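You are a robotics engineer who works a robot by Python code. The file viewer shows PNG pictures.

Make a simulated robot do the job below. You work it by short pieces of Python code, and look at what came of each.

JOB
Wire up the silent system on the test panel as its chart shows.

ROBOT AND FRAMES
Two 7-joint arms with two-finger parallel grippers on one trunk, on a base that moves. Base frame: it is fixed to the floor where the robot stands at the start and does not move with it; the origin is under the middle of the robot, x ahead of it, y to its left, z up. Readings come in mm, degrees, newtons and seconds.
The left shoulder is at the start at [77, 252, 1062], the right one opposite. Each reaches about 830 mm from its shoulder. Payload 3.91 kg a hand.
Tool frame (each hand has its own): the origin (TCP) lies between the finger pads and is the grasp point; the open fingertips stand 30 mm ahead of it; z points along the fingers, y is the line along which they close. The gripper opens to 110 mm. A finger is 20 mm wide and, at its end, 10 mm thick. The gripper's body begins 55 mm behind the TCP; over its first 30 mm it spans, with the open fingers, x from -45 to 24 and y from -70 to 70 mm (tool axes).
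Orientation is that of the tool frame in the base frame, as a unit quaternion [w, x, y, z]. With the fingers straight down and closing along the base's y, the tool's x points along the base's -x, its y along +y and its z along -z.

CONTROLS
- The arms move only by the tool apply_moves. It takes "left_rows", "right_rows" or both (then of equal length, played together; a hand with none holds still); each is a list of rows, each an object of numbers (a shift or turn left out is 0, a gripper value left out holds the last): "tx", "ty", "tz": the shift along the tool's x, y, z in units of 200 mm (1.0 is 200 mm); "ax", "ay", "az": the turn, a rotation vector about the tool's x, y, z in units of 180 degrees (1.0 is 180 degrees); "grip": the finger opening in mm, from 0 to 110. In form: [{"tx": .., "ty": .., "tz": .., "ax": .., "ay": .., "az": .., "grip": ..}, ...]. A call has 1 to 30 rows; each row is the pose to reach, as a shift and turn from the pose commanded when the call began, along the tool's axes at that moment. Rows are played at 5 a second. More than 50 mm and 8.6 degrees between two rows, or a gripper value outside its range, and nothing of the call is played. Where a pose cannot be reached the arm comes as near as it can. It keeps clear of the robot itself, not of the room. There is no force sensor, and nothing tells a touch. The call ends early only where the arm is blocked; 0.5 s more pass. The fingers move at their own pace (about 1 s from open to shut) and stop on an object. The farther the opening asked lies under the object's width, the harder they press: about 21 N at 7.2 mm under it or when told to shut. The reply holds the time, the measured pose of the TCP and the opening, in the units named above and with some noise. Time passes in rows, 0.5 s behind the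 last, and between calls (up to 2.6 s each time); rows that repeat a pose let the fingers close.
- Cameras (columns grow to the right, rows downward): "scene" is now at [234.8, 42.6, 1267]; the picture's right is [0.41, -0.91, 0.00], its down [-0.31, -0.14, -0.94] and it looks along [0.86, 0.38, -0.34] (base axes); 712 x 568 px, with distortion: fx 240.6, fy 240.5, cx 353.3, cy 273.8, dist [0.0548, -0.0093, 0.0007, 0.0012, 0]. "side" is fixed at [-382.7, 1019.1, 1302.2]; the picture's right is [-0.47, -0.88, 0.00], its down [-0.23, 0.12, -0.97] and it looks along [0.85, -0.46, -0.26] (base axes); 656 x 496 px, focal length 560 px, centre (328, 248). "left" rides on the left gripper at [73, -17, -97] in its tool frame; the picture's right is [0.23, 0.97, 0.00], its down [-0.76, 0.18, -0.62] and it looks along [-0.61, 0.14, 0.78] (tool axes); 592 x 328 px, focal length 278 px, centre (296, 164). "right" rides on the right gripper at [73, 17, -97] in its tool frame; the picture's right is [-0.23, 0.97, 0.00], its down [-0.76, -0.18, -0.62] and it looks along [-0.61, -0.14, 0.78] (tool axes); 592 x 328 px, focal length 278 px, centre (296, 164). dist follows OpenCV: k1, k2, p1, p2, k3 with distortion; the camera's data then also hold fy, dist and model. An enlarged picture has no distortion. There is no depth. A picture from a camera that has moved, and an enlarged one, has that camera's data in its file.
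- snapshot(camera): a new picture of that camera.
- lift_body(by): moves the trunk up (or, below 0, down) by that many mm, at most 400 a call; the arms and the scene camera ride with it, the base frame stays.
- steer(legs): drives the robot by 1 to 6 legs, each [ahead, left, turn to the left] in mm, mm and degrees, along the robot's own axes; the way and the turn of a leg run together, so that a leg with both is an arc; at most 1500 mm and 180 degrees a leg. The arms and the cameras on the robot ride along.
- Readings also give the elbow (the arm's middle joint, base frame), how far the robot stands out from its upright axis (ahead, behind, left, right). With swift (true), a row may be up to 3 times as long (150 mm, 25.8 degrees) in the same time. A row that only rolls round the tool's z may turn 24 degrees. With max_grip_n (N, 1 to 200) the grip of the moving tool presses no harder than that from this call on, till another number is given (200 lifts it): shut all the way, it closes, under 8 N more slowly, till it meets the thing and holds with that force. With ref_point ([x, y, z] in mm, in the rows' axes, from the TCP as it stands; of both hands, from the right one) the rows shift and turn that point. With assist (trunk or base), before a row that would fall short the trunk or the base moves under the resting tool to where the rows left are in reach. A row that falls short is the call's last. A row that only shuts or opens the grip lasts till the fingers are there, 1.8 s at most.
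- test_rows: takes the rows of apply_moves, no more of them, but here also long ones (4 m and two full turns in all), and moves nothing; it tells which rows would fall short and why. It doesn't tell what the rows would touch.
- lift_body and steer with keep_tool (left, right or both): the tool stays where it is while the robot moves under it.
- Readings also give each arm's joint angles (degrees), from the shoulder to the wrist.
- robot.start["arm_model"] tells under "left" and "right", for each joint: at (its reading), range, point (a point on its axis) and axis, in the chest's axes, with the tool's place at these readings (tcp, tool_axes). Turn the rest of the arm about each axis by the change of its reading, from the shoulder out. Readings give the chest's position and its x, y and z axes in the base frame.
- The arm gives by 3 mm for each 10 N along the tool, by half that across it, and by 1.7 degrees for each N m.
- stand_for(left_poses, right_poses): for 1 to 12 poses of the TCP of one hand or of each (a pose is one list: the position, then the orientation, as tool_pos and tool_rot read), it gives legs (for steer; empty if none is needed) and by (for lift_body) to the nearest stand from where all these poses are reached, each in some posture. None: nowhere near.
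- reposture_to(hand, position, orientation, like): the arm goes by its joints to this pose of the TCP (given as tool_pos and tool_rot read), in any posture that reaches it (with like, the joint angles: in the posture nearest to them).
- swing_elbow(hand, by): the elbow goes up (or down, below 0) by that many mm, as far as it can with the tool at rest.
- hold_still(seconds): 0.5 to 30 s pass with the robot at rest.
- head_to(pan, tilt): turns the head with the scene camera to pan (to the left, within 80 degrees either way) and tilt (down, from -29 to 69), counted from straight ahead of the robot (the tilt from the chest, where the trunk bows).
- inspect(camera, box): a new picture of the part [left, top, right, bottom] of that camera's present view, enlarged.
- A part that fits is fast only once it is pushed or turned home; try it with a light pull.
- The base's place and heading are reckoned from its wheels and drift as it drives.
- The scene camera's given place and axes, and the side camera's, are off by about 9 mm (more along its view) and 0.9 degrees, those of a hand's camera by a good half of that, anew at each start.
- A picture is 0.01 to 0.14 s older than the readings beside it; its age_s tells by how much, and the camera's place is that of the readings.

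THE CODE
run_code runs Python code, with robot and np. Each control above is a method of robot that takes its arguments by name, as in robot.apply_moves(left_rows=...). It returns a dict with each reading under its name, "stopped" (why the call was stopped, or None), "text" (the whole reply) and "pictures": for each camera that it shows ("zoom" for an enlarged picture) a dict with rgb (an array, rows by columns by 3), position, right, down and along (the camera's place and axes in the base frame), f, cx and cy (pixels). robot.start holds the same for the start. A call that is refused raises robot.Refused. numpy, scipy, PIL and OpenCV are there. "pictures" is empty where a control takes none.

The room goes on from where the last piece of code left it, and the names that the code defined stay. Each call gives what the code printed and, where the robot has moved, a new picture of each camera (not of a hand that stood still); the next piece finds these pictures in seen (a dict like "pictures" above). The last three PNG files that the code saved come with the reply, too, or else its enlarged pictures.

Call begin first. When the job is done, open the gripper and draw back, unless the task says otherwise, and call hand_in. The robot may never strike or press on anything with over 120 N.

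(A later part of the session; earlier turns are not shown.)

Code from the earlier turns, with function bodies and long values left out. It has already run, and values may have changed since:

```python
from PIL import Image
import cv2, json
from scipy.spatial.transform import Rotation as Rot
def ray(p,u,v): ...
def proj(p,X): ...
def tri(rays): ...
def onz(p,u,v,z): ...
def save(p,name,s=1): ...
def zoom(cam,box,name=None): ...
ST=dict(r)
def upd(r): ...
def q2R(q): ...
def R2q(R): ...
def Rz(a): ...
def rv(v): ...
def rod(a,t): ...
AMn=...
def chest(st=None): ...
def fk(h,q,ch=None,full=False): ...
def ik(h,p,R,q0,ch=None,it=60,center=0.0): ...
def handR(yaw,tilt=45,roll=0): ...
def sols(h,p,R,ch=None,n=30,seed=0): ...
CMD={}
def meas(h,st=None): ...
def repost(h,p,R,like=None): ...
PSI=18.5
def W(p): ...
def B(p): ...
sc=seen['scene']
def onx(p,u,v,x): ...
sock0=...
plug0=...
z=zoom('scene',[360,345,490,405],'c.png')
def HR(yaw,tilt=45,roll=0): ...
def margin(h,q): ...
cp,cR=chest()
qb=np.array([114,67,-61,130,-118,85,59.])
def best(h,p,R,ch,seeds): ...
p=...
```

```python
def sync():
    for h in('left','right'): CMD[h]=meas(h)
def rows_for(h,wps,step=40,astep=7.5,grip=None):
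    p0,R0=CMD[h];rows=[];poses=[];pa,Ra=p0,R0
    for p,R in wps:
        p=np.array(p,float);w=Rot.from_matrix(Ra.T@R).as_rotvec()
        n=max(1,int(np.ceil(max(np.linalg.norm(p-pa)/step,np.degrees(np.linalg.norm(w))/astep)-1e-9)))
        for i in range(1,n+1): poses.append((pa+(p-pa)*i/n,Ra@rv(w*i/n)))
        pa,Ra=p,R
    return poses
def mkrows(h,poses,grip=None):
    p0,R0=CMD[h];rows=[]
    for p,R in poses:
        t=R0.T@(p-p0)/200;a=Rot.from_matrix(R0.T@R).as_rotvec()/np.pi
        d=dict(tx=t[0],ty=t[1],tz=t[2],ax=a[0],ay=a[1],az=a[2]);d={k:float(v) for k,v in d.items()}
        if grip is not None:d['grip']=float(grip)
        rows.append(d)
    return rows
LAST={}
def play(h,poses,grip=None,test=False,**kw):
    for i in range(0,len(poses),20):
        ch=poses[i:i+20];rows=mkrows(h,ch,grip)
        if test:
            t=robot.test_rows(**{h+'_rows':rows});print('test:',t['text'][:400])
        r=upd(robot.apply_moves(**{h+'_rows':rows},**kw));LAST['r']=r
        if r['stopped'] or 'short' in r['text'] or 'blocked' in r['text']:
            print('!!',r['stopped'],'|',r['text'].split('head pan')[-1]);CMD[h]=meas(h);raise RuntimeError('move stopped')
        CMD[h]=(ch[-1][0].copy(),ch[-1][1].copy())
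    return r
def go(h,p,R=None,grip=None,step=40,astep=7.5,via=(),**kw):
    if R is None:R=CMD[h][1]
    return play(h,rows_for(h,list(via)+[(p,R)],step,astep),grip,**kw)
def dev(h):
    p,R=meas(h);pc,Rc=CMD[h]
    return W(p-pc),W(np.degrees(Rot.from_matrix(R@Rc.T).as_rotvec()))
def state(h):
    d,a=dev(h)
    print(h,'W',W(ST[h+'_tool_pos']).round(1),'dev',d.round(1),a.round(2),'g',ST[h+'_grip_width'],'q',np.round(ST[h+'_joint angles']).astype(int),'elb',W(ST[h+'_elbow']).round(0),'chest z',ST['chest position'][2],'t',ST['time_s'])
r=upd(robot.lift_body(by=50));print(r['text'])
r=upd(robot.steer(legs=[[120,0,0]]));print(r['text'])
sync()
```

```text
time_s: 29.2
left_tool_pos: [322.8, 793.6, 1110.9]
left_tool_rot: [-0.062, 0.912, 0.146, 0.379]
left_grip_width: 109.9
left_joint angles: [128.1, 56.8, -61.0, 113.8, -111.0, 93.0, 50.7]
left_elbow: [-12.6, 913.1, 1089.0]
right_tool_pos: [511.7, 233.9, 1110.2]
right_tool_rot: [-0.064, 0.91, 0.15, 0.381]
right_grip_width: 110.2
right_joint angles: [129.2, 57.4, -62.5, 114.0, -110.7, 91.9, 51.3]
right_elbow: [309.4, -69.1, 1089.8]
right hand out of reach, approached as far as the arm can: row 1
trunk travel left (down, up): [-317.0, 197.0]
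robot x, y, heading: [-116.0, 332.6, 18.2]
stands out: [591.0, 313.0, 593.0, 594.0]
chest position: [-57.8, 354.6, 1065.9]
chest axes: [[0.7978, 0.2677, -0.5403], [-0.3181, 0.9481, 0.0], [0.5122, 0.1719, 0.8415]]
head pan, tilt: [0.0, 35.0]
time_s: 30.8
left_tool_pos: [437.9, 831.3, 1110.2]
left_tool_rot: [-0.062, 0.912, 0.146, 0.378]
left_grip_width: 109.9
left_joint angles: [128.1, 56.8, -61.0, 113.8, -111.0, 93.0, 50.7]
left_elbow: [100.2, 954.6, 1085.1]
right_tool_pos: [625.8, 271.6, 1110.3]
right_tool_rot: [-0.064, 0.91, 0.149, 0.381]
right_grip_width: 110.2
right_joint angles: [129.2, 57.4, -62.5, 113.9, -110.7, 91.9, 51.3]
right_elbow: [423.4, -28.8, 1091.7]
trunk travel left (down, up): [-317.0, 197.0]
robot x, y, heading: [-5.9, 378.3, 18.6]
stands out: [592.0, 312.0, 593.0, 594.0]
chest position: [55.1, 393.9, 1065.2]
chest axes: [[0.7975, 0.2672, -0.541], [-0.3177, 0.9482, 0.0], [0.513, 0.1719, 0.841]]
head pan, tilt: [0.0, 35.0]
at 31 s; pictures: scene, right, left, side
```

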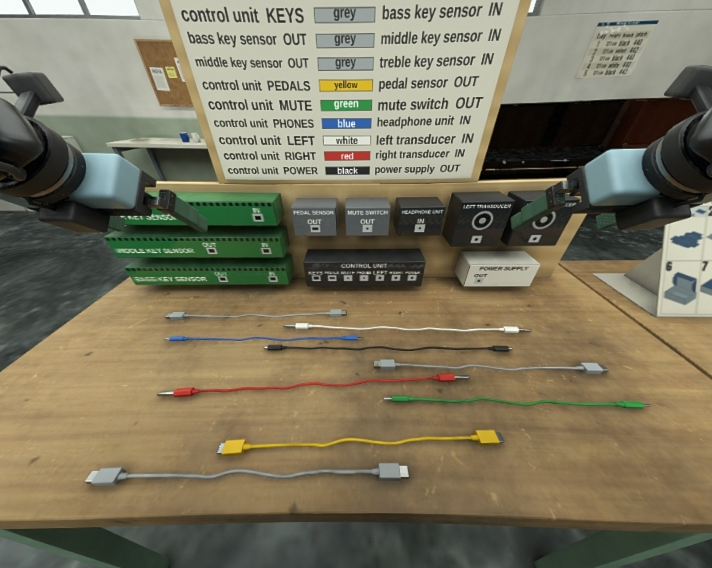

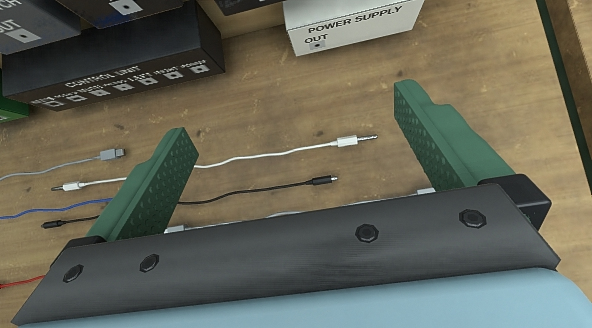

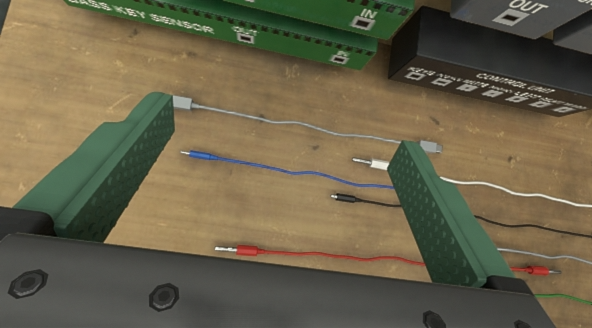

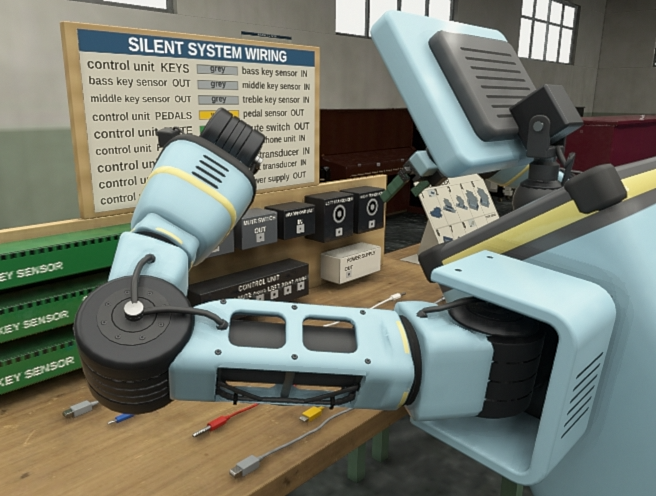

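```python
go('left',B([700,560,990]),HR(0,90),grip=110);state('left')
SOCK={k:onx(sc,*uv,880) for k,uv in sock0.items()}
for i,k in enumerate(['PEDALS','MUTE','PHONES','LEFT','RIGHT']): SOCK[k]=SOCK['KEYS']+(SOCK['POWER']-SOCK['KEYS'])*(i+1)/6
def snap(cam):
    r=robot.snapshot(camera=cam);return r['pictures'][cam]
def zat(cam,p,X,s=6,name=None):
    u,v=proj(p,X);H,Wd=p['rgb'].shape[:2];w=Wd/s/2;hh=H/s/2
    u=np.clip(u,w,Wd-w);v=np.clip(v,hh,H-hh)
    return zoom(cam,[u-w,v-hh,u+w,v+hh],name)
p=snap('left')
z=zat('left',p,B(SOCK['BIN']),5,'a.png');print(z['f'],proj(z,B(SOCK['BIN'])))
z=zat('left',p,B((SOCK['KEYS']+SOCK['PEDALS'])/2),5,'b.png')
z=zat('left',p,B(SOCK['PED']),5,'c.png')
```

```text
!! None | , tilt: [0.0, 35.0]
Traceback (most recent call last):
  File "code12", line 2, in <module>
    go('left',B([700,560,990]),HR(0,90),grip=110);state('left')
    ~~^^^^^^^^^^^^^^^^^^^^^^^^^^^^^^^^^^^^^^^^^^^
  File "code11", line 33, in go
    return play(h,rows_for(h,list(via)+[(p,R)],step,astep),grip,**kw)
  File "code11", line 28, in play
    print('!!',r['stopped'],'|',r['text'].split('head pan')[-1]);CMD[h]=meas(h);raise RuntimeError('move stopped')
                                                                                ^^^^^^^^^^^^^^^^^^^^^^^^^^^^^^^^^^
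RuntimeError: move stopped
at 32 s; pictures: scene, left, side
```

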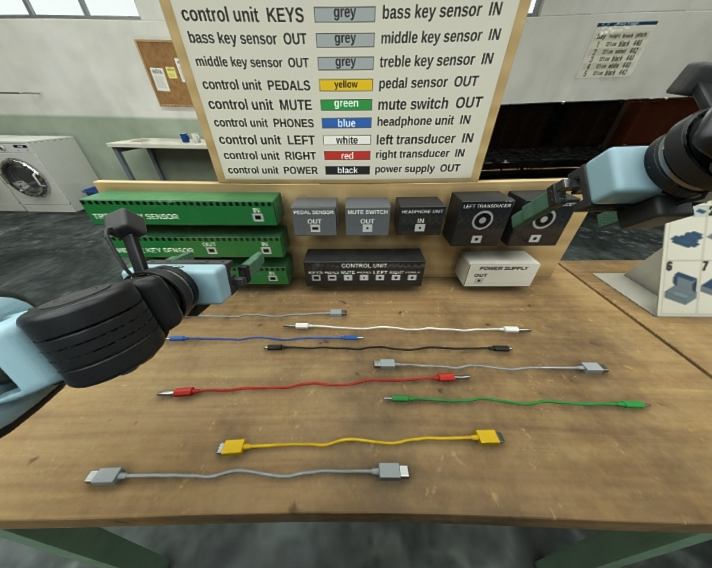

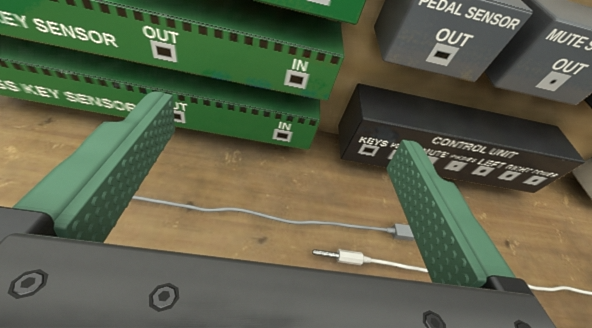

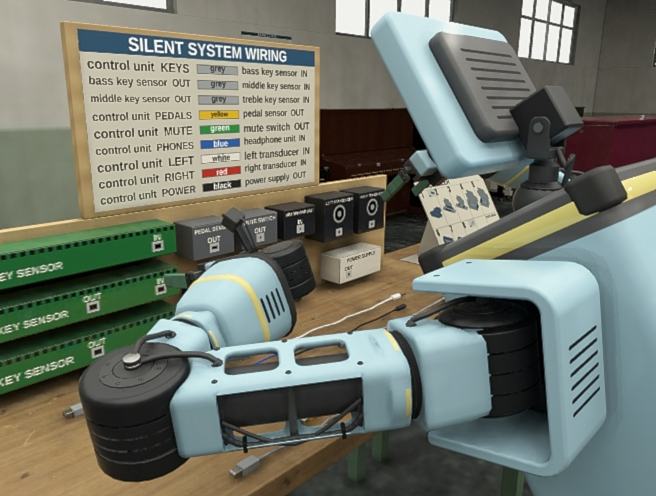

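```python
print(LAST['r']['text']);print(LAST['r'].keys())
state('left')
```

```text
time_s: 32.3
left_tool_pos: [471.4, 776.8, 1026.1]
left_tool_rot: [-0.1, 0.774, 0.123, 0.613]
left_grip_width: 109.9
left_joint angles: [112.5, 57.4, -74.8, 132.3, -163.9, 76.6, 77.5]
left_elbow: [100.1, 951.8, 1024.8]
left hand out of reach, approached as far as the arm can: row 5 (row 5: joint 5 at its end (1 is at the shoulder); short by 20.0 mm and 6.0 degrees)
right_tool_pos: [625.1, 271.9, 1111.4]
right_tool_rot: [-0.064, 0.91, 0.149, 0.381]
right_grip_width: 110.2
right_joint angles: [129.4, 57.3, -62.4, 113.8, -110.5, 92.1, 51.2]
right_elbow: [423.3, -25.5, 1089.6]
left joints allow a turn about the tool's z of: [290.0, -100.0]
trunk travel left (down, up): [-317.0, 197.0]
robot x, y, heading: [-5.6, 378.4, 18.6]
stands out: [609.0, 313.0, 586.0, 594.0]
chest position: [54.6, 393.8, 1064.9]
chest axes: [[0.7971, 0.267, -0.5416], [-0.3177, 0.9482, -0.0001], [0.5135, 0.1721, 0.8406]]
head pan, tilt: [0.0, 35.0]
dict_keys(['stopped', 'text', 'time_s', 'left_tool_pos', 'left_tool_rot', 'left_grip_width', 'left_joint angles', 'left_elbow', 'left hand out of reach, approached as far as the arm can', 'right_tool_pos', 'right_tool_rot', 'right_grip_width', 'right_joint angles', 'right_elbow', "left joints allow a turn about the tool's z of", 'trunk travel left (down, up)', 'robot x, y, heading', 'stands out', 'chest position', 'chest axes', 'head pan, tilt', 'pictures'])
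left W [ 693.5  587.1 1026.1] dev [0. 0. 0.] [0. 0. 0.] g 109.9 q [ 112   57  -75  132 -164   77   78] elb [ 397.  871. 1025.] chest z 1064.9 t 32.3
at 32 s; pictures: none, as the robot has not moved
```

```python
SOCK={k:onx(sc,*uv,880) for k,uv in sock0.items()}
for i,k in enumerate(['PEDALS','MUTE','PHONES','LEFT','RIGHT']): SOCK[k]=SOCK['KEYS']+(SOCK['POWER']-SOCK['KEYS'])*(i+1)/6
def snap(cam):
    r=robot.snapshot(camera=cam);LAST['snap']=r;return r['pictures'][cam]
def zuv(cam,u,v,s=6,name=None):
    Wd,H={'scene':(712,568),'side':(656,496)}.get(cam,(592,328));w=Wd/s/2;hh=H/s/2
    u=np.clip(u,w,Wd-w);v=np.clip(v,hh,H-hh)
    return zoom(cam,[u-w,v-hh,u+w,v+hh],name)
def zat(cam,p,X,s=6,name=None):
    u,v=proj(p,X);return zuv(cam,u,v,s,name)
p=snap('left');print(LAST['snap'].keys(),LAST['snap']['text'])
print({k:v for k,v in p.items() if k!='rgb'})
z=zuv('left',297,78,6,'a.png');print({k:v for k,v in z.items() if k!='rgb'},proj(z,B(SOCK['MIN'])))
z=zuv('left',441,50,6,'b.png')
z=zuv('left',553,78,6,'c.png')
```

```text
dict_keys(['stopped', 'text', 'taken', 'pictures']) taken
{'position': array([ 393.1,  769. , 1120.7]), 'right': array([ 0.36, -0.91,  0.22]), 'down': array([-0.68, -0.41, -0.6 ]), 'along': array([ 0.64,  0.06, -0.77]), 'f': 277.5, 'cx': 296.0, 'cy': 164.0, 'age_s': 0.039}
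{'position': array([ 393.1,  769. , 1120.7]), 'right': array([ 0.36, -0.91,  0.22]), 'down': array([-0.68, -0.41, -0.6 ]), 'along': array([ 0.64,  0.06, -0.77]), 'f': 1676.1, 'cx': 290.0, 'cy': 683.5, 'age_s': 0.039} [288.36 224.5 ]
at 32 s; pictures: a.png, b.png, c.png
```

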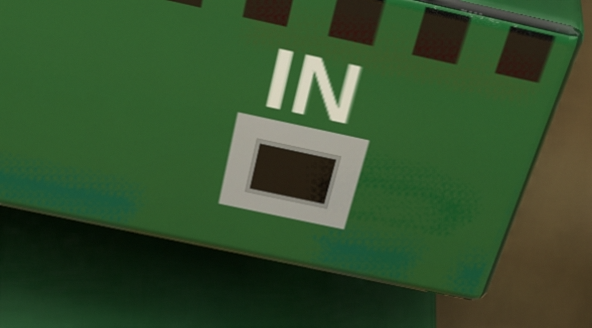

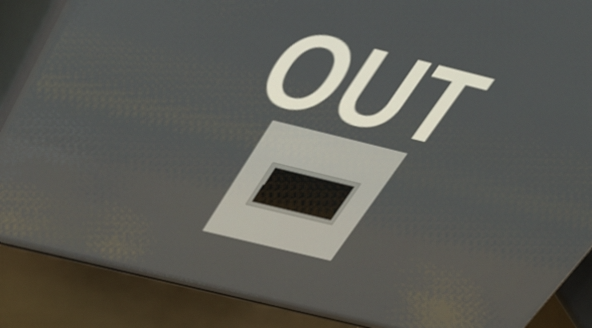

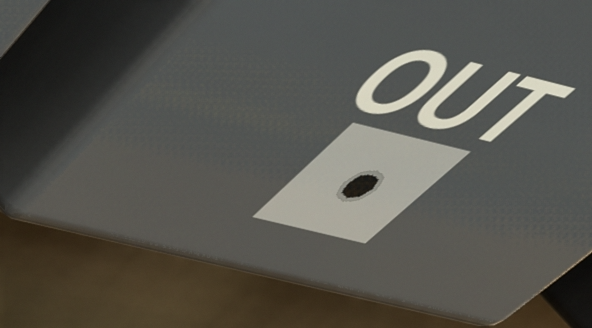

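```python
from scipy.ndimage import gaussian_filter, uniform_filter1d, map_coordinates
def rectify(p,c,ey,ez,half=35,ppm=8,halfz=None):
    # c, ey (image right), ez (image up) in base frame
    halfz=halfz or half
    a=(np.arange(int(2*half*ppm))+.5)/ppm-half;b=halfz-(np.arange(int(2*halfz*ppm))+.5)/ppm
    X=c+a[None,:,None]*ey+b[:,None,None]*ez
    uv=proj(p,X).astype(np.float32)-0.5
    im=cv2.remap(p['rgb'],uv[...,0],uv[...,1],cv2.INTER_CUBIC,borderMode=cv2.BORDER_REPLICATE)
    def back(i,j): return c+((i+.5)/ppm-half)*ey+(halfz-(j+.5)/ppm)*ez
    return im,back
def bezel(p,c,sgn=1,half=32,sizes=np.arange(23,29.1,1),search=16):
    ppm=8;im,back=rectify(p,c,B([0,-1,0]),np.array([0,0,1.]),half,ppm)
    g=im.astype(float).min(2)*sgn
    gx=gaussian_filter(g,2.5,order=(0,1));gy=gaussian_filter(g,2.5,order=(1,0))
    sq=lambda a:np.sign(a)*np.sqrt(np.abs(a))
    best=(-1e9,);N=g.shape[0]
    ax=uniform_filter1d(sq(gaussian_filter(gx,2)),int(20*ppm),axis=0);ay=uniform_filter1d(sq(gaussian_filter(gy,2)),int(20*ppm),axis=1)
    for s in sizes:
        k=int(s*ppm/2);c0=N//2;m=min(int(search*ppm),c0-k-1);sl=lambda d:slice(c0-m+d,c0+m+d)
        E=np.stack([ax[sl(0),sl(-k)],-ax[sl(0),sl(k)],ay[sl(-k),sl(0)],-ay[sl(k),sl(0)]])
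        S=E.mean(0)+E.min(0);j,i=np.unravel_index(S.argmax(),S.shape)
        if S[j,i]>best[0]:best=(S[j,i],i+c0-m,j+c0-m,k)
    _,ci,cj,k=best;lines=[];rms=[]
    gx=gaussian_filter(g,1.5,order=(0,1));gy=gaussian_filter(g,1.5,order=(1,0))
    for G,sg,a0,b0 in((gx,1,ci-k,cj),(gx,-1,ci+k,cj),(gy.T,1,cj-k,ci),(gy.T,-1,cj+k,ci)):
        T=np.arange(b0-k+14,b0+k-14,4);P=[]
        lo=max(a0-10,1);hi=min(a0+11,N-1)
        for t in T:
            v=sg*G[t,:];i=lo+v[lo:hi].argmax();d=v[i-1]-2*v[i]+v[i+1]
            P.append(i+(np.clip(0.5*(v[i-1]-v[i+1])/d,-1,1) if d<0 else 0))
        P=np.array(P);w=np.ones(len(T))
        for _ in range(8):
            co=np.polyfit(T,P,1,w=w);e=P-np.polyval(co,T);w=1/np.sqrt(1+(e/0.7)**2)**1.5
        lines.append(co);rms.append(np.percentile(np.abs(e),75)/ppm)
    cs=[]
    for a,b in((0,2),(1,2),(1,3),(0,3)):
        la,lb=lines[a],lines[b];j=(lb[0]*la[1]+lb[1])/(1-la[0]*lb[0]);cs.append((la[0]*j+la[1],j))
    vis=im.copy()
    for i,j in cs: cv2.circle(vis,(int(round(i)),int(round(j))),5,(255,0,0),2)
    X=np.array([back(i,j) for i,j in cs])
    return dict(uv=proj(p,X),X=X,score=best[0],rms=max(rms),vis=vis)
def tile(ims,name,cols=5,s=200,labels=None):
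    rows=(len(ims)+cols-1)//cols;h0,w0=ims[0].shape[:2];sh=int(s*h0/w0);T=np.zeros((rows*sh,cols*s,3),np.uint8)
    for n,im in enumerate(ims):
        t=cv2.resize(im,(s,sh),interpolation=cv2.INTER_AREA)
        if labels: cv2.putText(t,labels[n],(3,14),cv2.FONT_HERSHEY_SIMPLEX,0.5,(255,255,0),1)
        T[n//cols*sh:(n//cols+1)*sh,n%cols*s:(n%cols+1)*s]=t
    save(T,name)
OBS=[];VIEW=[0]
def nodes(p): return {k:v for k,v in p.items() if k!='rgb'}
def free_px(cam,u,v):
    if cam=='scene':return 20<u<690 and 20<v<550
    return 15<u<577 and 12<v<(235 if cam=='left' else 215)
def survey(cam,keys=None,name='a.png',off=np.zeros(3)):
    p=snap(cam);ims=[];lab=[];VIEW[0]+=1
    for k in keys or SOCK:
        c=B(SOCK[k]+off);u,v=proj(p,c);d=(c-p['position'])@p['along']
        if d<30 or not free_px(cam,u,v):continue
        s=float(np.clip(d/55,2,6))
        z=zuv(cam,u,v,s);b=bezel(z,c,-1 if k=='PSU' else 1)
        X=W(b['X']);wd=np.linalg.norm(X[0]-X[1]+X[3]-X[2])/2;ht=np.linalg.norm(X[0]-X[3]+X[1]-X[2])/2
        ok=b['rms']<0.15 and abs(wd-ht)<2.5 and b['score']>1.2
        print(k,X.mean(0).round(1),'%.1f x %.1f sc %.1f rms %.2f'%(wd,ht,b['score'],b['rms']),'ok' if ok else 'BAD')
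        ims.append(b['vis']);lab.append(k+('' if ok else ' BAD'))
        if ok: OBS.append(dict(view=VIEW[0],cam=cam,k=k,p=nodes(z),uv=b['uv'],st=dict(ST)))
    if ims and name: tile(ims,name,6,160,lab)
survey('left');survey('scene',name='b.png')
```

```text
MOUT [880.  717.4 942.6] 23.8 x 24.4 sc 3.0 rms 0.95 BAD
MIN [880.  577.3 939.9] 24.0 x 23.7 sc 2.4 rms 1.02 BAD
BOUT [880.  716.  848.1] 22.9 x 23.0 sc 1.6 rms 1.23 BAD
BIN [880.  576.3 849.7] 24.0 x 23.4 sc 2.4 rms 0.87 BAD
PED [ 880.   443.4 1008.1] 23.8 x 24.2 sc 2.5 rms 0.83 BAD
MSW [ 880.   314.7 1009.6] 23.8 x 24.3 sc 2.5 rms 0.78 BAD
KEYS [880.  453.8 857.5] 24.1 x 24.2 sc 4.2 rms 1.03 BAD
POWER [880.  184.  861.6] 23.6 x 25.3 sc 2.5 rms 0.92 BAD
PEDALS [880.  409.3 854.5] 22.8 x 23.0 sc 1.1 rms 1.14 BAD
MUTE [880.  364.3 853.8] 25.0 x 25.2 sc 1.6 rms 1.19 BAD
PHONES [880.  318.6 854.8] 23.8 x 24.3 sc 2.4 rms 1.03 BAD
LEFT [880.  273.9 859.9] 23.7 x 24.3 sc 4.1 rms 0.46 BAD
RIGHT [880.  228.9 860.7] 23.8 x 24.8 sc 2.6 rms 1.13 BAD
TIN [ 880.   570.9 1017.9] 22.6 x 22.2 sc 2.5 rms 0.79 BAD
MOUT [880.  702.3 935.8] 22.7 x 23.0 sc 3.0 rms 1.11 BAD
MIN [880.  570.6 936.3] 22.6 x 22.9 sc 2.2 rms 1.18 BAD
BOUT [880.  703.8 841.2] 29.6 x 28.6 sc 0.4 rms 1.03 BAD
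BIN [880.  570.5 846.3] 22.7 x 22.7 sc 2.4 rms 0.70 BAD
PED [880.  444.  995.6] 22.5 x 22.9 sc 2.6 rms 1.10 BAD
MSW [880.  322.1 996.1] 22.5 x 22.8 sc 2.7 rms 0.85 BAD
HP [880.  200.  992.6] 22.6 x 22.7 sc 2.5 rms 0.99 BAD
LT [880.   62.  966.5] 22.7 x 22.8 sc 2.6 rms 0.89 BAD
RT [880.  -70.9 962.8] 22.7 x 22.9 sc 2.6 rms 0.91 BAD
KEYS [880.  454.6 852.6] 22.8 x 23.0 sc 4.3 rms 1.10 BAD
POWER [880.  197.8 853.9] 22.6 x 24.2 sc 2.8 rms 1.23 BAD
PSU [880.   19.8 843.6] 22.7 x 23.1 sc 1.9 rms 1.12 BAD
PEDALS [880.  411.9 853.2] 22.6 x 24.3 sc 3.1 rms 1.09 BAD
MUTE [880.  369.1 852.9] 22.5 x 23.2 sc 2.9 rms 0.73 BAD
PHONES [880.  326.3 853.5] 22.6 x 24.2 sc 2.5 rms 0.83 BAD
LEFT [880.  283.6 853.2] 22.5 x 23.1 sc 4.2 rms 0.46 BAD
RIGHT [880.  240.7 853.6] 22.6 x 23.7 sc 3.0 rms 0.90 BAD
at 32 s; pictures: a.png, b.png
```

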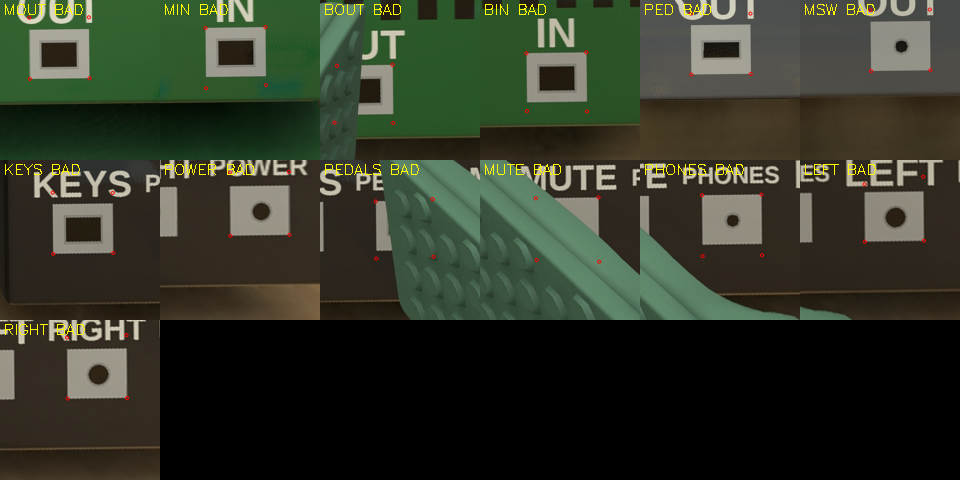

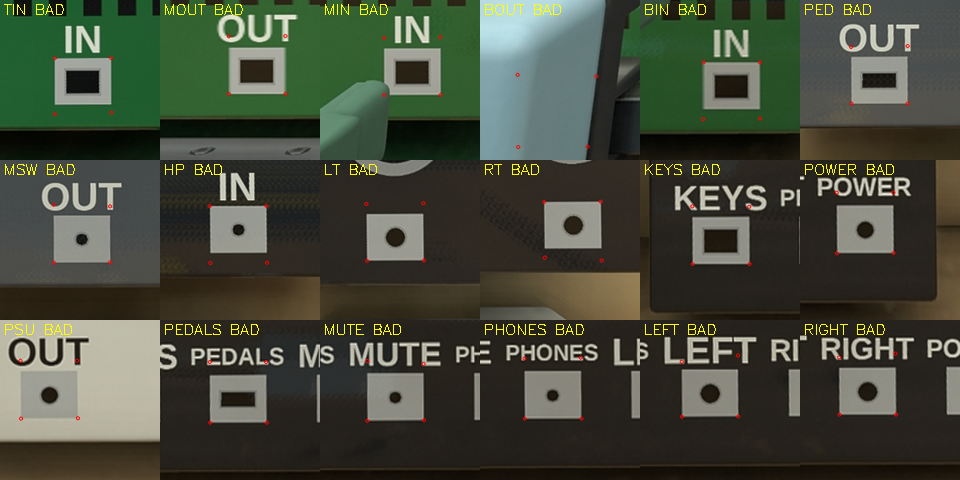

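```python
def bezel(p,c,sgn=1,half=32,sizes=np.arange(21.5,26.1,0.75),search=16,asp=0.825):
    ppm=8;im,back=rectify(p,c,B([0,-1,0]),np.array([0,0,1.]),half,ppm)
    g=im.astype(float).min(2)*sgn
    gx=gaussian_filter(g,2.5,order=(0,1));gy=gaussian_filter(g,2.5,order=(1,0))
    sq=lambda a:np.sign(a)*np.sqrt(np.abs(a))
    best=(-1e9,);N=g.shape[0]
    ax=uniform_filter1d(sq(gaussian_filter(gx,2)),int(17*ppm),axis=0);ay=uniform_filter1d(sq(gaussian_filter(gy,2)),int(20*ppm),axis=1)
    for s in sizes:
        k=int(s*ppm/2);kz=int(s*asp*ppm/2);c0=N//2;m=min(int(search*ppm),c0-k-1);sl=lambda d:slice(c0-m+d,c0+m+d)
        E=np.stack([ax[sl(0),sl(-k)],-ax[sl(0),sl(k)],ay[sl(-kz),sl(0)],-ay[sl(kz),sl(0)]])
        S=E.mean(0)+E.min(0);j,i=np.unravel_index(S.argmax(),S.shape)
        if S[j,i]>best[0]:best=(S[j,i],i+c0-m,j+c0-m,k,kz)
    _,ci,cj,k,kz=best;lines=[];rms=[]
    gx=gaussian_filter(g,1.5,order=(0,1));gy=gaussian_filter(g,1.5,order=(1,0))
    for G,sg,a0,b0,kk in((gx,1,ci-k,cj,kz),(gx,-1,ci+k,cj,kz),(gy.T,1,cj-kz,ci,k),(gy.T,-1,cj+kz,ci,k)):
        T=np.arange(b0-kk+12,b0+kk-12,4);P=[]
        lo=max(a0-8,1);hi=min(a0+9,N-1)
        for t in T:
            v=sg*G[t,:];i=lo+v[lo:hi].argmax();d=v[i-1]-2*v[i]+v[i+1]
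            P.append(i+(np.clip(0.5*(v[i-1]-v[i+1])/d,-1,1) if d<0 else 0))
        P=np.array(P);w=np.ones(len(T))
        for _ in range(8):
            co=np.polyfit(T,P,1,w=w);e=P-np.polyval(co,T);w=1/np.sqrt(1+(e/0.7)**2)**1.5
        lines.append(co);rms.append(np.percentile(np.abs(e),75)/ppm)
    cs=[]
    for a,b in((0,2),(1,2),(1,3),(0,3)):
        la,lb=lines[a],lines[b];j=(lb[0]*la[1]+lb[1])/(1-la[0]*lb[0]);cs.append((la[0]*j+la[1],j))
    vis=im.copy()
    for i,j in cs: cv2.circle(vis,(int(round(i)),int(round(j))),5,(255,0,0),2)
    X=np.array([back(i,j) for i,j in cs])
    return dict(uv=proj(p,X),X=X,score=best[0],rms=max(rms),vis=vis)
def survey(cam,keys=None,name='a.png',off=np.zeros(3),verbose=True):
    p=snap(cam);ims=[];lab=[];VIEW[0]+=1;good=[]
    for k in keys or SOCK:
        c=B(SOCK[k]+off);u,v=proj(p,c);d=(c-p['position'])@p['along']
        if d<30 or not free_px(cam,u,v):continue
        s=float(np.clip(d/55,2,6))
        z=zuv(cam,u,v,s);b=bezel(z,c,-1 if k=='PSU' else 1)
        X=W(b['X']);wd=np.linalg.norm(X[0]-X[1]+X[3]-X[2])/2;ht=np.linalg.norm(X[0]-X[3]+X[1]-X[2])/2
        ok=b['rms']<0.15 and abs(wd*.825-ht)<1.2 and b['score']>2.0
        if verbose:print(k,X.mean(0).round(1),'%.1f x %.1f sc %.1f rms %.2f'%(wd,ht,b['score'],b['rms']),'ok' if ok else 'BAD')
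        ims.append(b['vis']);lab.append(k+('' if ok else ' BAD'))
        if ok: OBS.append(dict(view=VIEW[0],cam=cam,k=k,p=nodes(z),uv=b['uv'],st=dict(ST)));good.append(k)
    if ims and name: tile(ims,name,9,100,lab)
    print('view',VIEW[0],cam,good)
survey('left');survey('scene',name='b.png',verbose=False);survey('right',name='c.png')
```

```text
MOUT [880.  717.4 940.3] 23.8 x 19.7 sc 7.0 rms 0.01 ok
MIN [880.  577.3 942. ] 24.0 x 19.7 sc 6.7 rms 0.01 ok
BOUT [880.  715.9 849.8] 22.7 x 19.7 sc 2.2 rms 0.89 BAD
BIN [880.  576.4 851.6] 24.0 x 19.7 sc 6.7 rms 0.04 ok
PED [ 880.   443.4 1005.9] 23.8 x 19.7 sc 5.9 rms 0.01 ok
MSW [ 880.   314.7 1007.4] 23.8 x 19.7 sc 5.9 rms 0.01 ok
KEYS [880.  453.8 855.3] 24.1 x 19.8 sc 6.7 rms 0.04 ok
POWER [880.  184.  858.8] 23.6 x 19.7 sc 6.5 rms 0.04 ok
PEDALS [880.  410.1 857.7] 21.2 x 17.4 sc 1.3 rms 0.80 BAD
MUTE [880.  362.6 857.8] 21.5 x 17.3 sc 1.5 rms 0.86 BAD
PHONES [880.  318.6 857.1] 23.8 x 19.8 sc 6.5 rms 0.05 ok
LEFT [880.  273.9 857.7] 23.6 x 19.8 sc 6.5 rms 0.05 ok
RIGHT [880.  228.9 858.2] 23.8 x 19.8 sc 6.9 rms 0.05 ok
view 3 left ['MOUT', 'MIN', 'BIN', 'PED', 'MSW', 'KEYS', 'POWER', 'PHONES', 'LEFT', 'RIGHT']
view 4 scene ['TIN', 'MOUT', 'MIN', 'PED', 'MSW', 'HP', 'LT', 'RT', 'KEYS', 'POWER', 'PSU', 'PEDALS', 'MUTE', 'PHONES', 'LEFT', 'RIGHT']
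MSW [880.  338.8 999.9] 23.3 x 18.9 sc 1.3 rms 0.99 BAD
KEYS [880.  439.1 857.1] 22.8 x 18.8 sc 1.7 rms 0.75 BAD
POWER [880.  204.5 854.5] 25.8 x 19.6 sc 1.5 rms 0.99 BAD
PSU [880.   23.1 854.2] 26.6 x 21.0 sc 0.9 rms 1.47 BAD
PEDALS [880.  397.1 856.6] 22.9 x 18.8 sc 1.8 rms 0.73 BAD
MUTE [880.  352.  856.2] 22.6 x 18.8 sc 1.8 rms 0.77 BAD
PHONES [880.  306.8 855.6] 22.5 x 18.8 sc 3.6 rms 0.04 ok
LEFT [880.  263.4 855.2] 22.7 x 18.9 sc 7.2 rms 0.06 ok
RIGHT [880.  220.2 854.7] 22.8 x 18.9 sc 7.7 rms 0.06 ok
view 5 right ['PHONES', 'LEFT', 'RIGHT']
at 32 s; pictures: a.png, b.png, c.png
```

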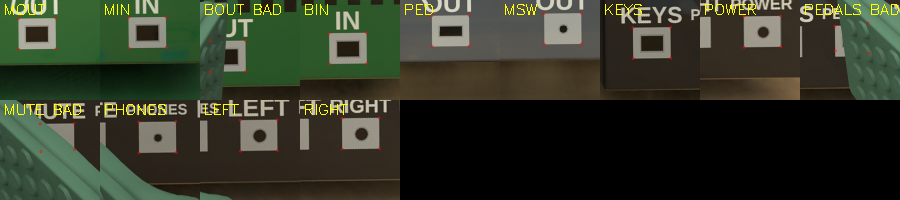

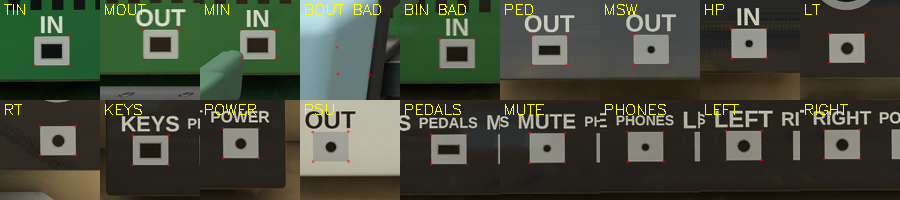

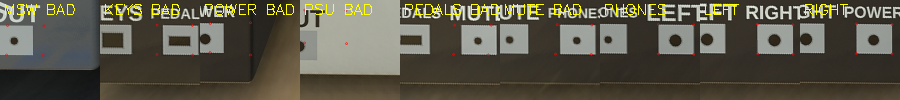

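```python
OBS[:]=[o for o in OBS if o['view']!=5 and o['k']!='PSU']
for k in SOCK:
    o=[x for x in OBS if x['k']==k and x['cam']=='left'] or [x for x in OBS if x['k']==k]
    if o: SOCK[k]=onx(o[0]['p'],*o[0]['uv'].mean(0),866)
SOCK['BOUT']=np.array([866,SOCK['MOUT'][1],SOCK['BIN'][2]]);SOCK['PSU']=np.array([866,28,857.])
for i,k in enumerate(['PEDALS','MUTE','PHONES','LEFT','RIGHT']): SOCK[k]=SOCK['KEYS']+(SOCK['POWER']-SOCK['KEYS'])*(i+1)/6
for k in SOCK: print(k,SOCK[k])
def play(h,poses,grip=None,**kw):
    for i in range(0,len(poses),20):
        ch=poses[i:i+20];rows=mkrows(h,ch,grip)
        r=upd(robot.apply_moves(**{h+'_rows':rows},**kw));LAST['r']=r
        bad=[l for l in r['text'].split('\n') if 'short' in l or 'block' in l or 'out of reach' in l]
        if r['stopped'] or bad:
            print('!!',r['stopped'],bad);CMD[h]=meas(h);raise RuntimeError('move stopped')
        CMD[h]=(ch[-1][0].copy(),ch[-1][1].copy())
    return r
def test(h,wps):
    t=robot.test_rows(**{h+'_rows':mkrows(h,wps)});return t
t=test('left',[(B([740,640,1010]),HR(0,70))]);print(t)
t=test('left',[(B([740,640,1010]),HR(0,100))]);print(t)
```

```text
TIN [ 866.    565.14 1025.46]
MOUT [866.   711.41 950.15]
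MIN [866.   578.77 951.73]
BOUT [866.   711.41 866.16]
BIN [866.   577.87 866.16]
PED [ 866.    452.02 1012.24]
MSW [ 866.    330.19 1013.6 ]
HP [ 866.    204.19 1000.99]
LT [866.    69.82 971.62]
RT [866.   -59.51 972.13]
KEYS [866.   461.83 869.64]
POWER [866.   206.43 872.92]
PSU [866.  28. 857.]
PEDALS [866.   419.26 870.19]
MUTE [866.   376.69 870.74]
PHONES [866.   334.13 871.28]
LEFT [866.   291.56 871.83]
RIGHT [866.   248.99 872.38]
{'stopped': None, 'text': 'every row is in reach', 'every row is in reach': '', 'pictures': {}}
{'stopped': None, 'text': 'left hand would fall short: row 1 (row 1: joint 5 at its end (1 is at the shoulder); short by 71.0 mm and 22.0 degrees; another posture of the arm reaches the last pose; with assist the robot looks for a place from which the rows are in reach)', 'left hand would fall short': 'row 1 (row 1: joint 5 at its end (1 is at the shoulder); short by 71.0 mm and 22.0 degrees; another posture of the arm reaches the last pose; with assist the robot looks for a place from which the rows are in reach)', 'pictures': {}}
at 32 s; pictures: scene, side
```

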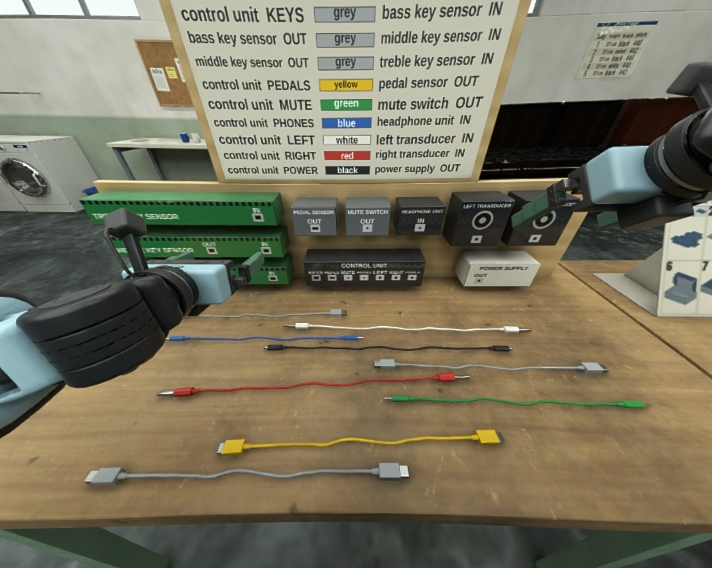

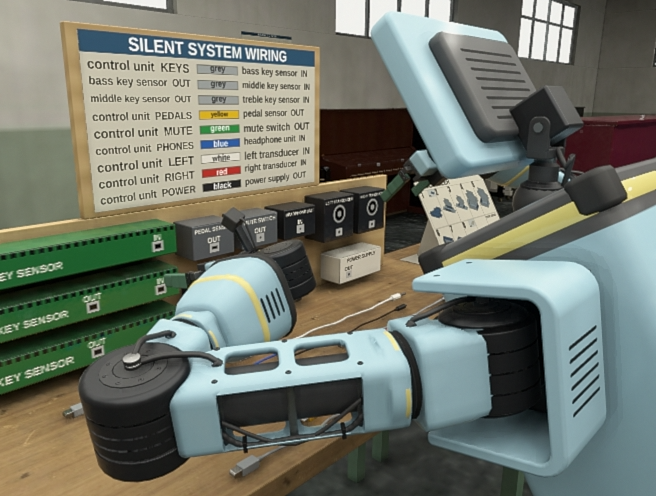

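```python
def can(h,wps):
    t=test(h,wps);ok='every row is in reach' in t['text']
    if not ok: print('cannot:',t['text'][:220])
    return ok
def views(h,L):
    for p,a in L:
        if can(h,[(B(p),HR(*a))]):
            go(h,B(p),HR(*a));upd(robot.hold_still(seconds=0.5));state(h);survey(h,name=None,verbose=False)
views('left',[([740,640,1030],(0,70,0)),([750,700,950],(0,58,0)),([730,650,990],(-35,60,0)),([730,520,990],(-20,55,25)),([770,450,950],(0,50,0)),([730,520,1040],(25,55,0)),([740,560,990],(0,55,-25)),([750,620,1100],(0,65,0))])
```

```text
left W [ 738.6  639.2 1030.9] dev [-1.4 -0.8  0.9] [-0.28 -0.07  0.14] g 109.9 q [ 114   61  -73  120 -151   65   68] elb [ 377.  884. 1041.] chest z 1068.7 t 33.6
view 6 left ['TIN', 'MOUT', 'MIN', 'BOUT', 'BIN', 'PED', 'MUTE', 'PHONES', 'LEFT', 'RIGHT']
left W [750.6 700.5 949.6] dev [ 0.6  0.5 -0.4] [-0.36  0.2   0.25] g 109.9 q [ 109   66  -75  112 -140   57   58] elb [ 356.  900. 1029.] chest z 1068.7 t 35.2
view 7 left ['MIN', 'BOUT', 'BIN', 'KEYS', 'PEDALS']
left W [731.3 650.5 990.1] dev [1.3 0.5 0.1] [-0.33  0.03  0.26] g 109.9 q [116  70 -76 108 -95  38   6] elb [ 336.  911. 1044.] chest z 1065.2 t 37.2
view 8 left ['MOUT', 'BIN', 'KEYS', 'PEDALS', 'MUTE', 'PHONES']
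left W [730.3 519.8 991. ] dev [ 0.3 -0.2  1. ] [-0.5  -0.06  0.28] g 109.9 q [ 122   44  -83  118 -143   77   46] elb [ 454.  818. 1056.] chest z 1068.1 t 39.1
view 9 left ['MOUT', 'MIN', 'BIN', 'KEYS', 'PEDALS', 'MUTE', 'PHONES']
left W [771.  451.  949.6] dev [ 1.   1.  -0.4] [-0.11  0.27  0.35] g 109.9 q [ 116   27  -79  100 -141   83   71] elb [ 506.  730. 1027.] chest z 1064.8 t 41.0
view 10 left ['BIN', 'KEYS', 'POWER', 'PEDALS', 'MUTE', 'PHONES', 'LEFT', 'RIGHT']
left W [ 730.1  520.1 1042.7] dev [0.1 0.1 2.7] [-0.13 -0.01 -0.03] g 109.9 q [ 131   30  -84  106 -136  105   91] elb [ 496.  747. 1104.] chest z 1066.0 t 42.7
view 11 left ['MIN', 'BOUT', 'BIN', 'PED', 'KEYS', 'LEFT']
left W [739.2 560.  990.1] dev [-0.8 -0.   0.1] [0.11 0.1  0.05] g 109.9 q [ 116   54  -76  116 -134   60   84] elb [ 414.  854. 1040.] chest z 1067.6 t 44.6
view 12 left ['BIN', 'PED', 'MSW', 'HP', 'LT', 'KEYS', 'POWER', 'PEDALS', 'MUTE', 'PHONES']
left W [ 750.6  621.6 1100.2] dev [0.6 1.6 0.2] [-0.44  0.24  0.03] g 109.9 q [ 128   55  -76  113 -135   72   62] elb [ 406.  863. 1089.] chest z 1070.6 t 46.3
view 13 left ['TIN', 'MOUT', 'MIN', 'BOUT', 'BIN', 'PED', 'MSW', 'KEYS', 'POWER', 'LEFT', 'RIGHT']
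at 46 s; pictures: scene, left, side, 216_zoom.png, 217_zoom.png, 218_zoom.png
```

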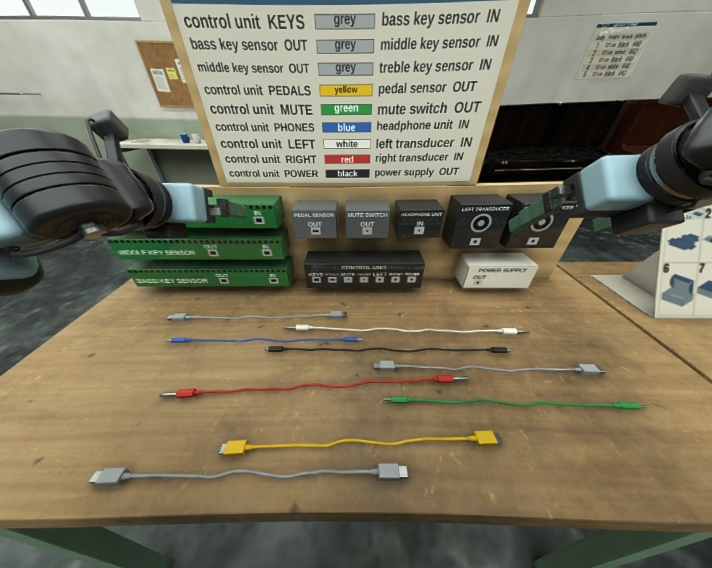

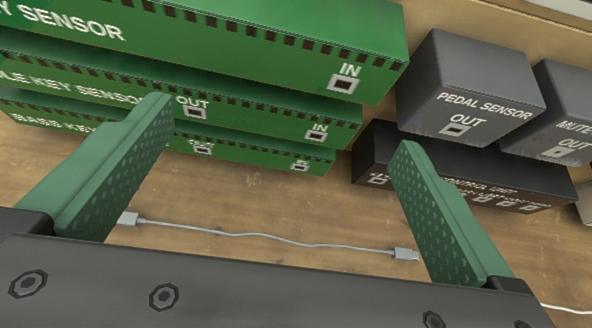

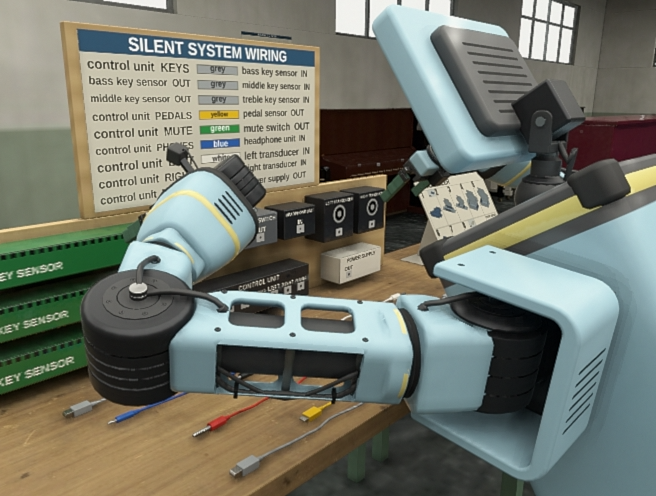

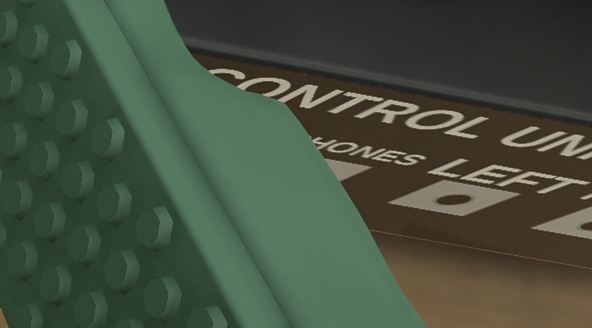

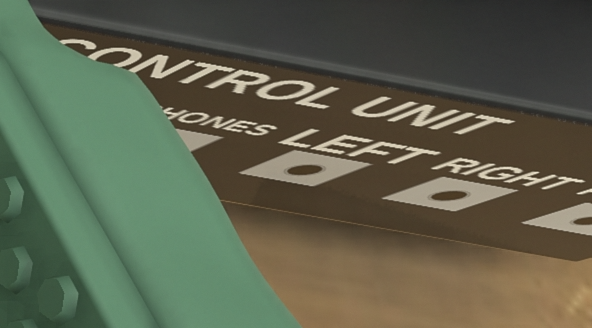

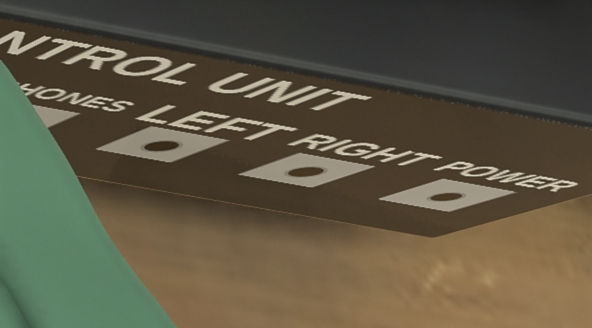

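```python
go('left',B([660,700,1050]),HR(0,45))
sync()
views('right',[([740,60,1030],(0,70,0)),([750,0,950],(0,58,0)),([730,60,990],(35,60,0)),([730,190,990],(20,55,-25)),([770,260,950],(0,50,0)),([730,190,1040],(-25,55,0)),([740,140,990],(0,55,25)),([750,90,1080],(0,68,0)),([750,330,1030],(20,62,0))])
Image.new('RGB',(8,8)).save('a.png')
```

```text
right W [ 738.9   58.3 1031. ] dev [-1.1 -1.7  1. ] [ 0.1  -0.13 -0.01] g 110.2 q [ 108   62  -66  120 -151   65   65] elb [ 374. -176. 1026.] chest z 1070.6 t 49.2
view 14 right ['HP', 'LT', 'RT', 'KEYS', 'PSU', 'PEDALS', 'MUTE', 'PHONES']
right W [749.   -0.5 949.2] dev [-1.  -0.5 -0.8] [-0.01 -0.32 -0.06] g 110.2 q [ 104   66  -69  112 -140   56   56] elb [ 347. -190. 1019.] chest z 1070.9 t 50.8
view 15 right ['POWER', 'PSU', 'RIGHT']
right W [729.7  61.5 989.2] dev [-0.3  1.5 -0.8] [-0.1  -0.09 -0.03] g 110.2 q [109  69 -71 108 -96  38   5] elb [ 336. -197. 1042.] chest z 1075.0 t 52.7
view 16 right ['POWER', 'MUTE', 'PHONES', 'LEFT', 'RIGHT']
right W [729.8 189.1 989.8] dev [-0.2 -0.9 -0.2] [-0.12 -0.17  0.16] g 110.2 q [ 115   43  -78  118 -146   78   42] elb [ 456. -102. 1041.] chest z 1077.0 t 54.6
view 17 right ['LT', 'POWER', 'PHONES', 'LEFT', 'RIGHT']
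right W [769.6 259.7 949.2] dev [-0.4 -0.3 -0.8] [-0.13  0.27 -0.15] g 110.2 q [ 110   26  -73  100 -146   85   68] elb [ 499.  -16. 1005.] chest z 1077.1 t 56.5
view 18 right ['KEYS', 'POWER', 'PEDALS', 'MUTE', 'PHONES', 'LEFT', 'RIGHT']
right W [ 728.7  190.6 1037.3] dev [-1.3  0.6 -2.7] [ 0.15 -0.2  -0.11] g 110.2 q [ 128   29  -82  107 -138  106   90] elb [ 495.  -34. 1098.] chest z 1074.7 t 58.3
view 19 right ['MSW', 'HP', 'POWER', 'PSU', 'RIGHT']
right W [740.  140.2 989.5] dev [ 0.   0.2 -0.5] [-0.02  0.3  -0.04] g 110.2 q [ 112   55  -74  116 -135   58   82] elb [ 408. -150. 1038.] chest z 1078.4 t 60.3
view 20 right ['PED', 'MSW', 'POWER', 'PHONES', 'LEFT', 'RIGHT']
right W [ 749.5   89.2 1078.9] dev [-0.5 -0.8 -1.1] [-0.07 -0.01 -0.08] g 110.2 q [ 127   56  -79  116 -141   69   67] elb [ 401. -157. 1081.] chest z 1069.1 t 62.2
view 21 right ['MSW', 'HP', 'LT', 'RT', 'POWER', 'PSU', 'PEDALS', 'RIGHT']
right W [ 749.8  329.5 1028.1] dev [-0.2 -0.5 -1.9] [-0.14 -0.09 -0.16] g 110.2 q [ 125   27  -83  105 -141   67   67] elb [ 506.  -21. 1075.] chest z 1068.6 t 64.6
view 22 right ['MIN', 'BIN', 'KEYS', 'PEDALS', 'MUTE', 'PHONES', 'LEFT']
at 65 s; pictures: scene, right, left, side, a.png
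```

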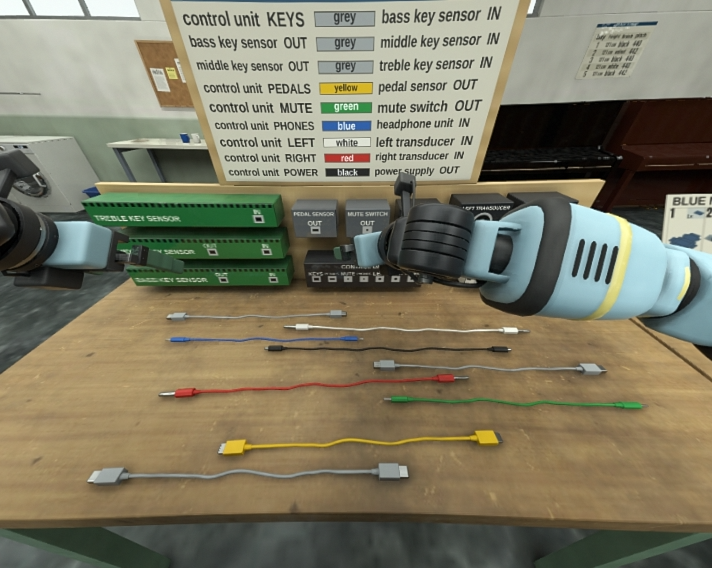

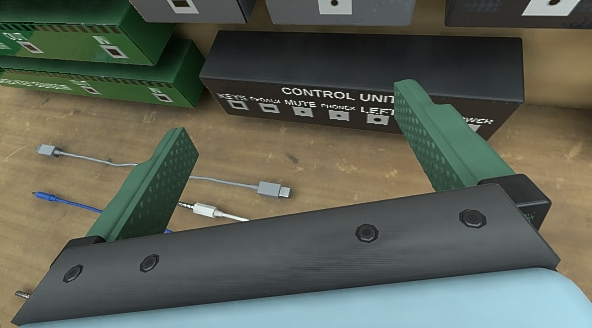

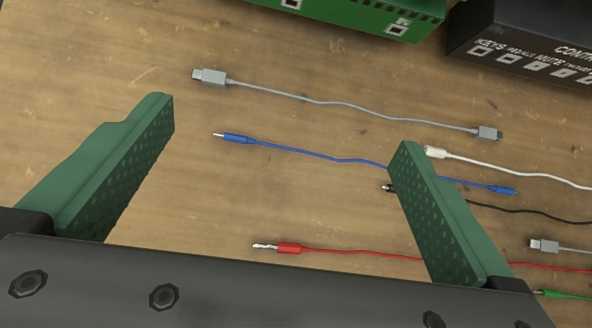

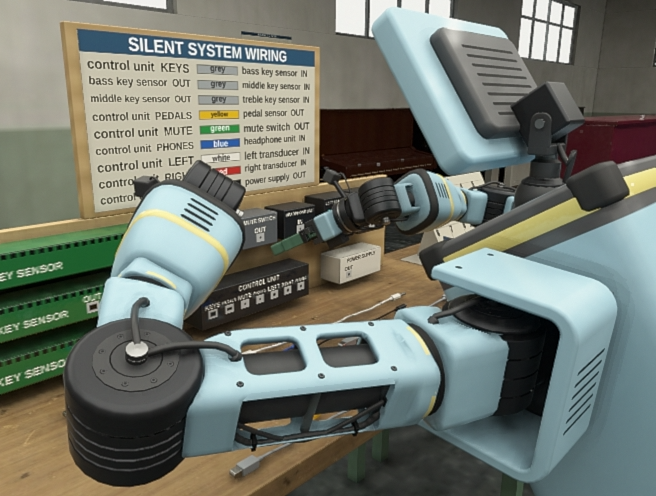

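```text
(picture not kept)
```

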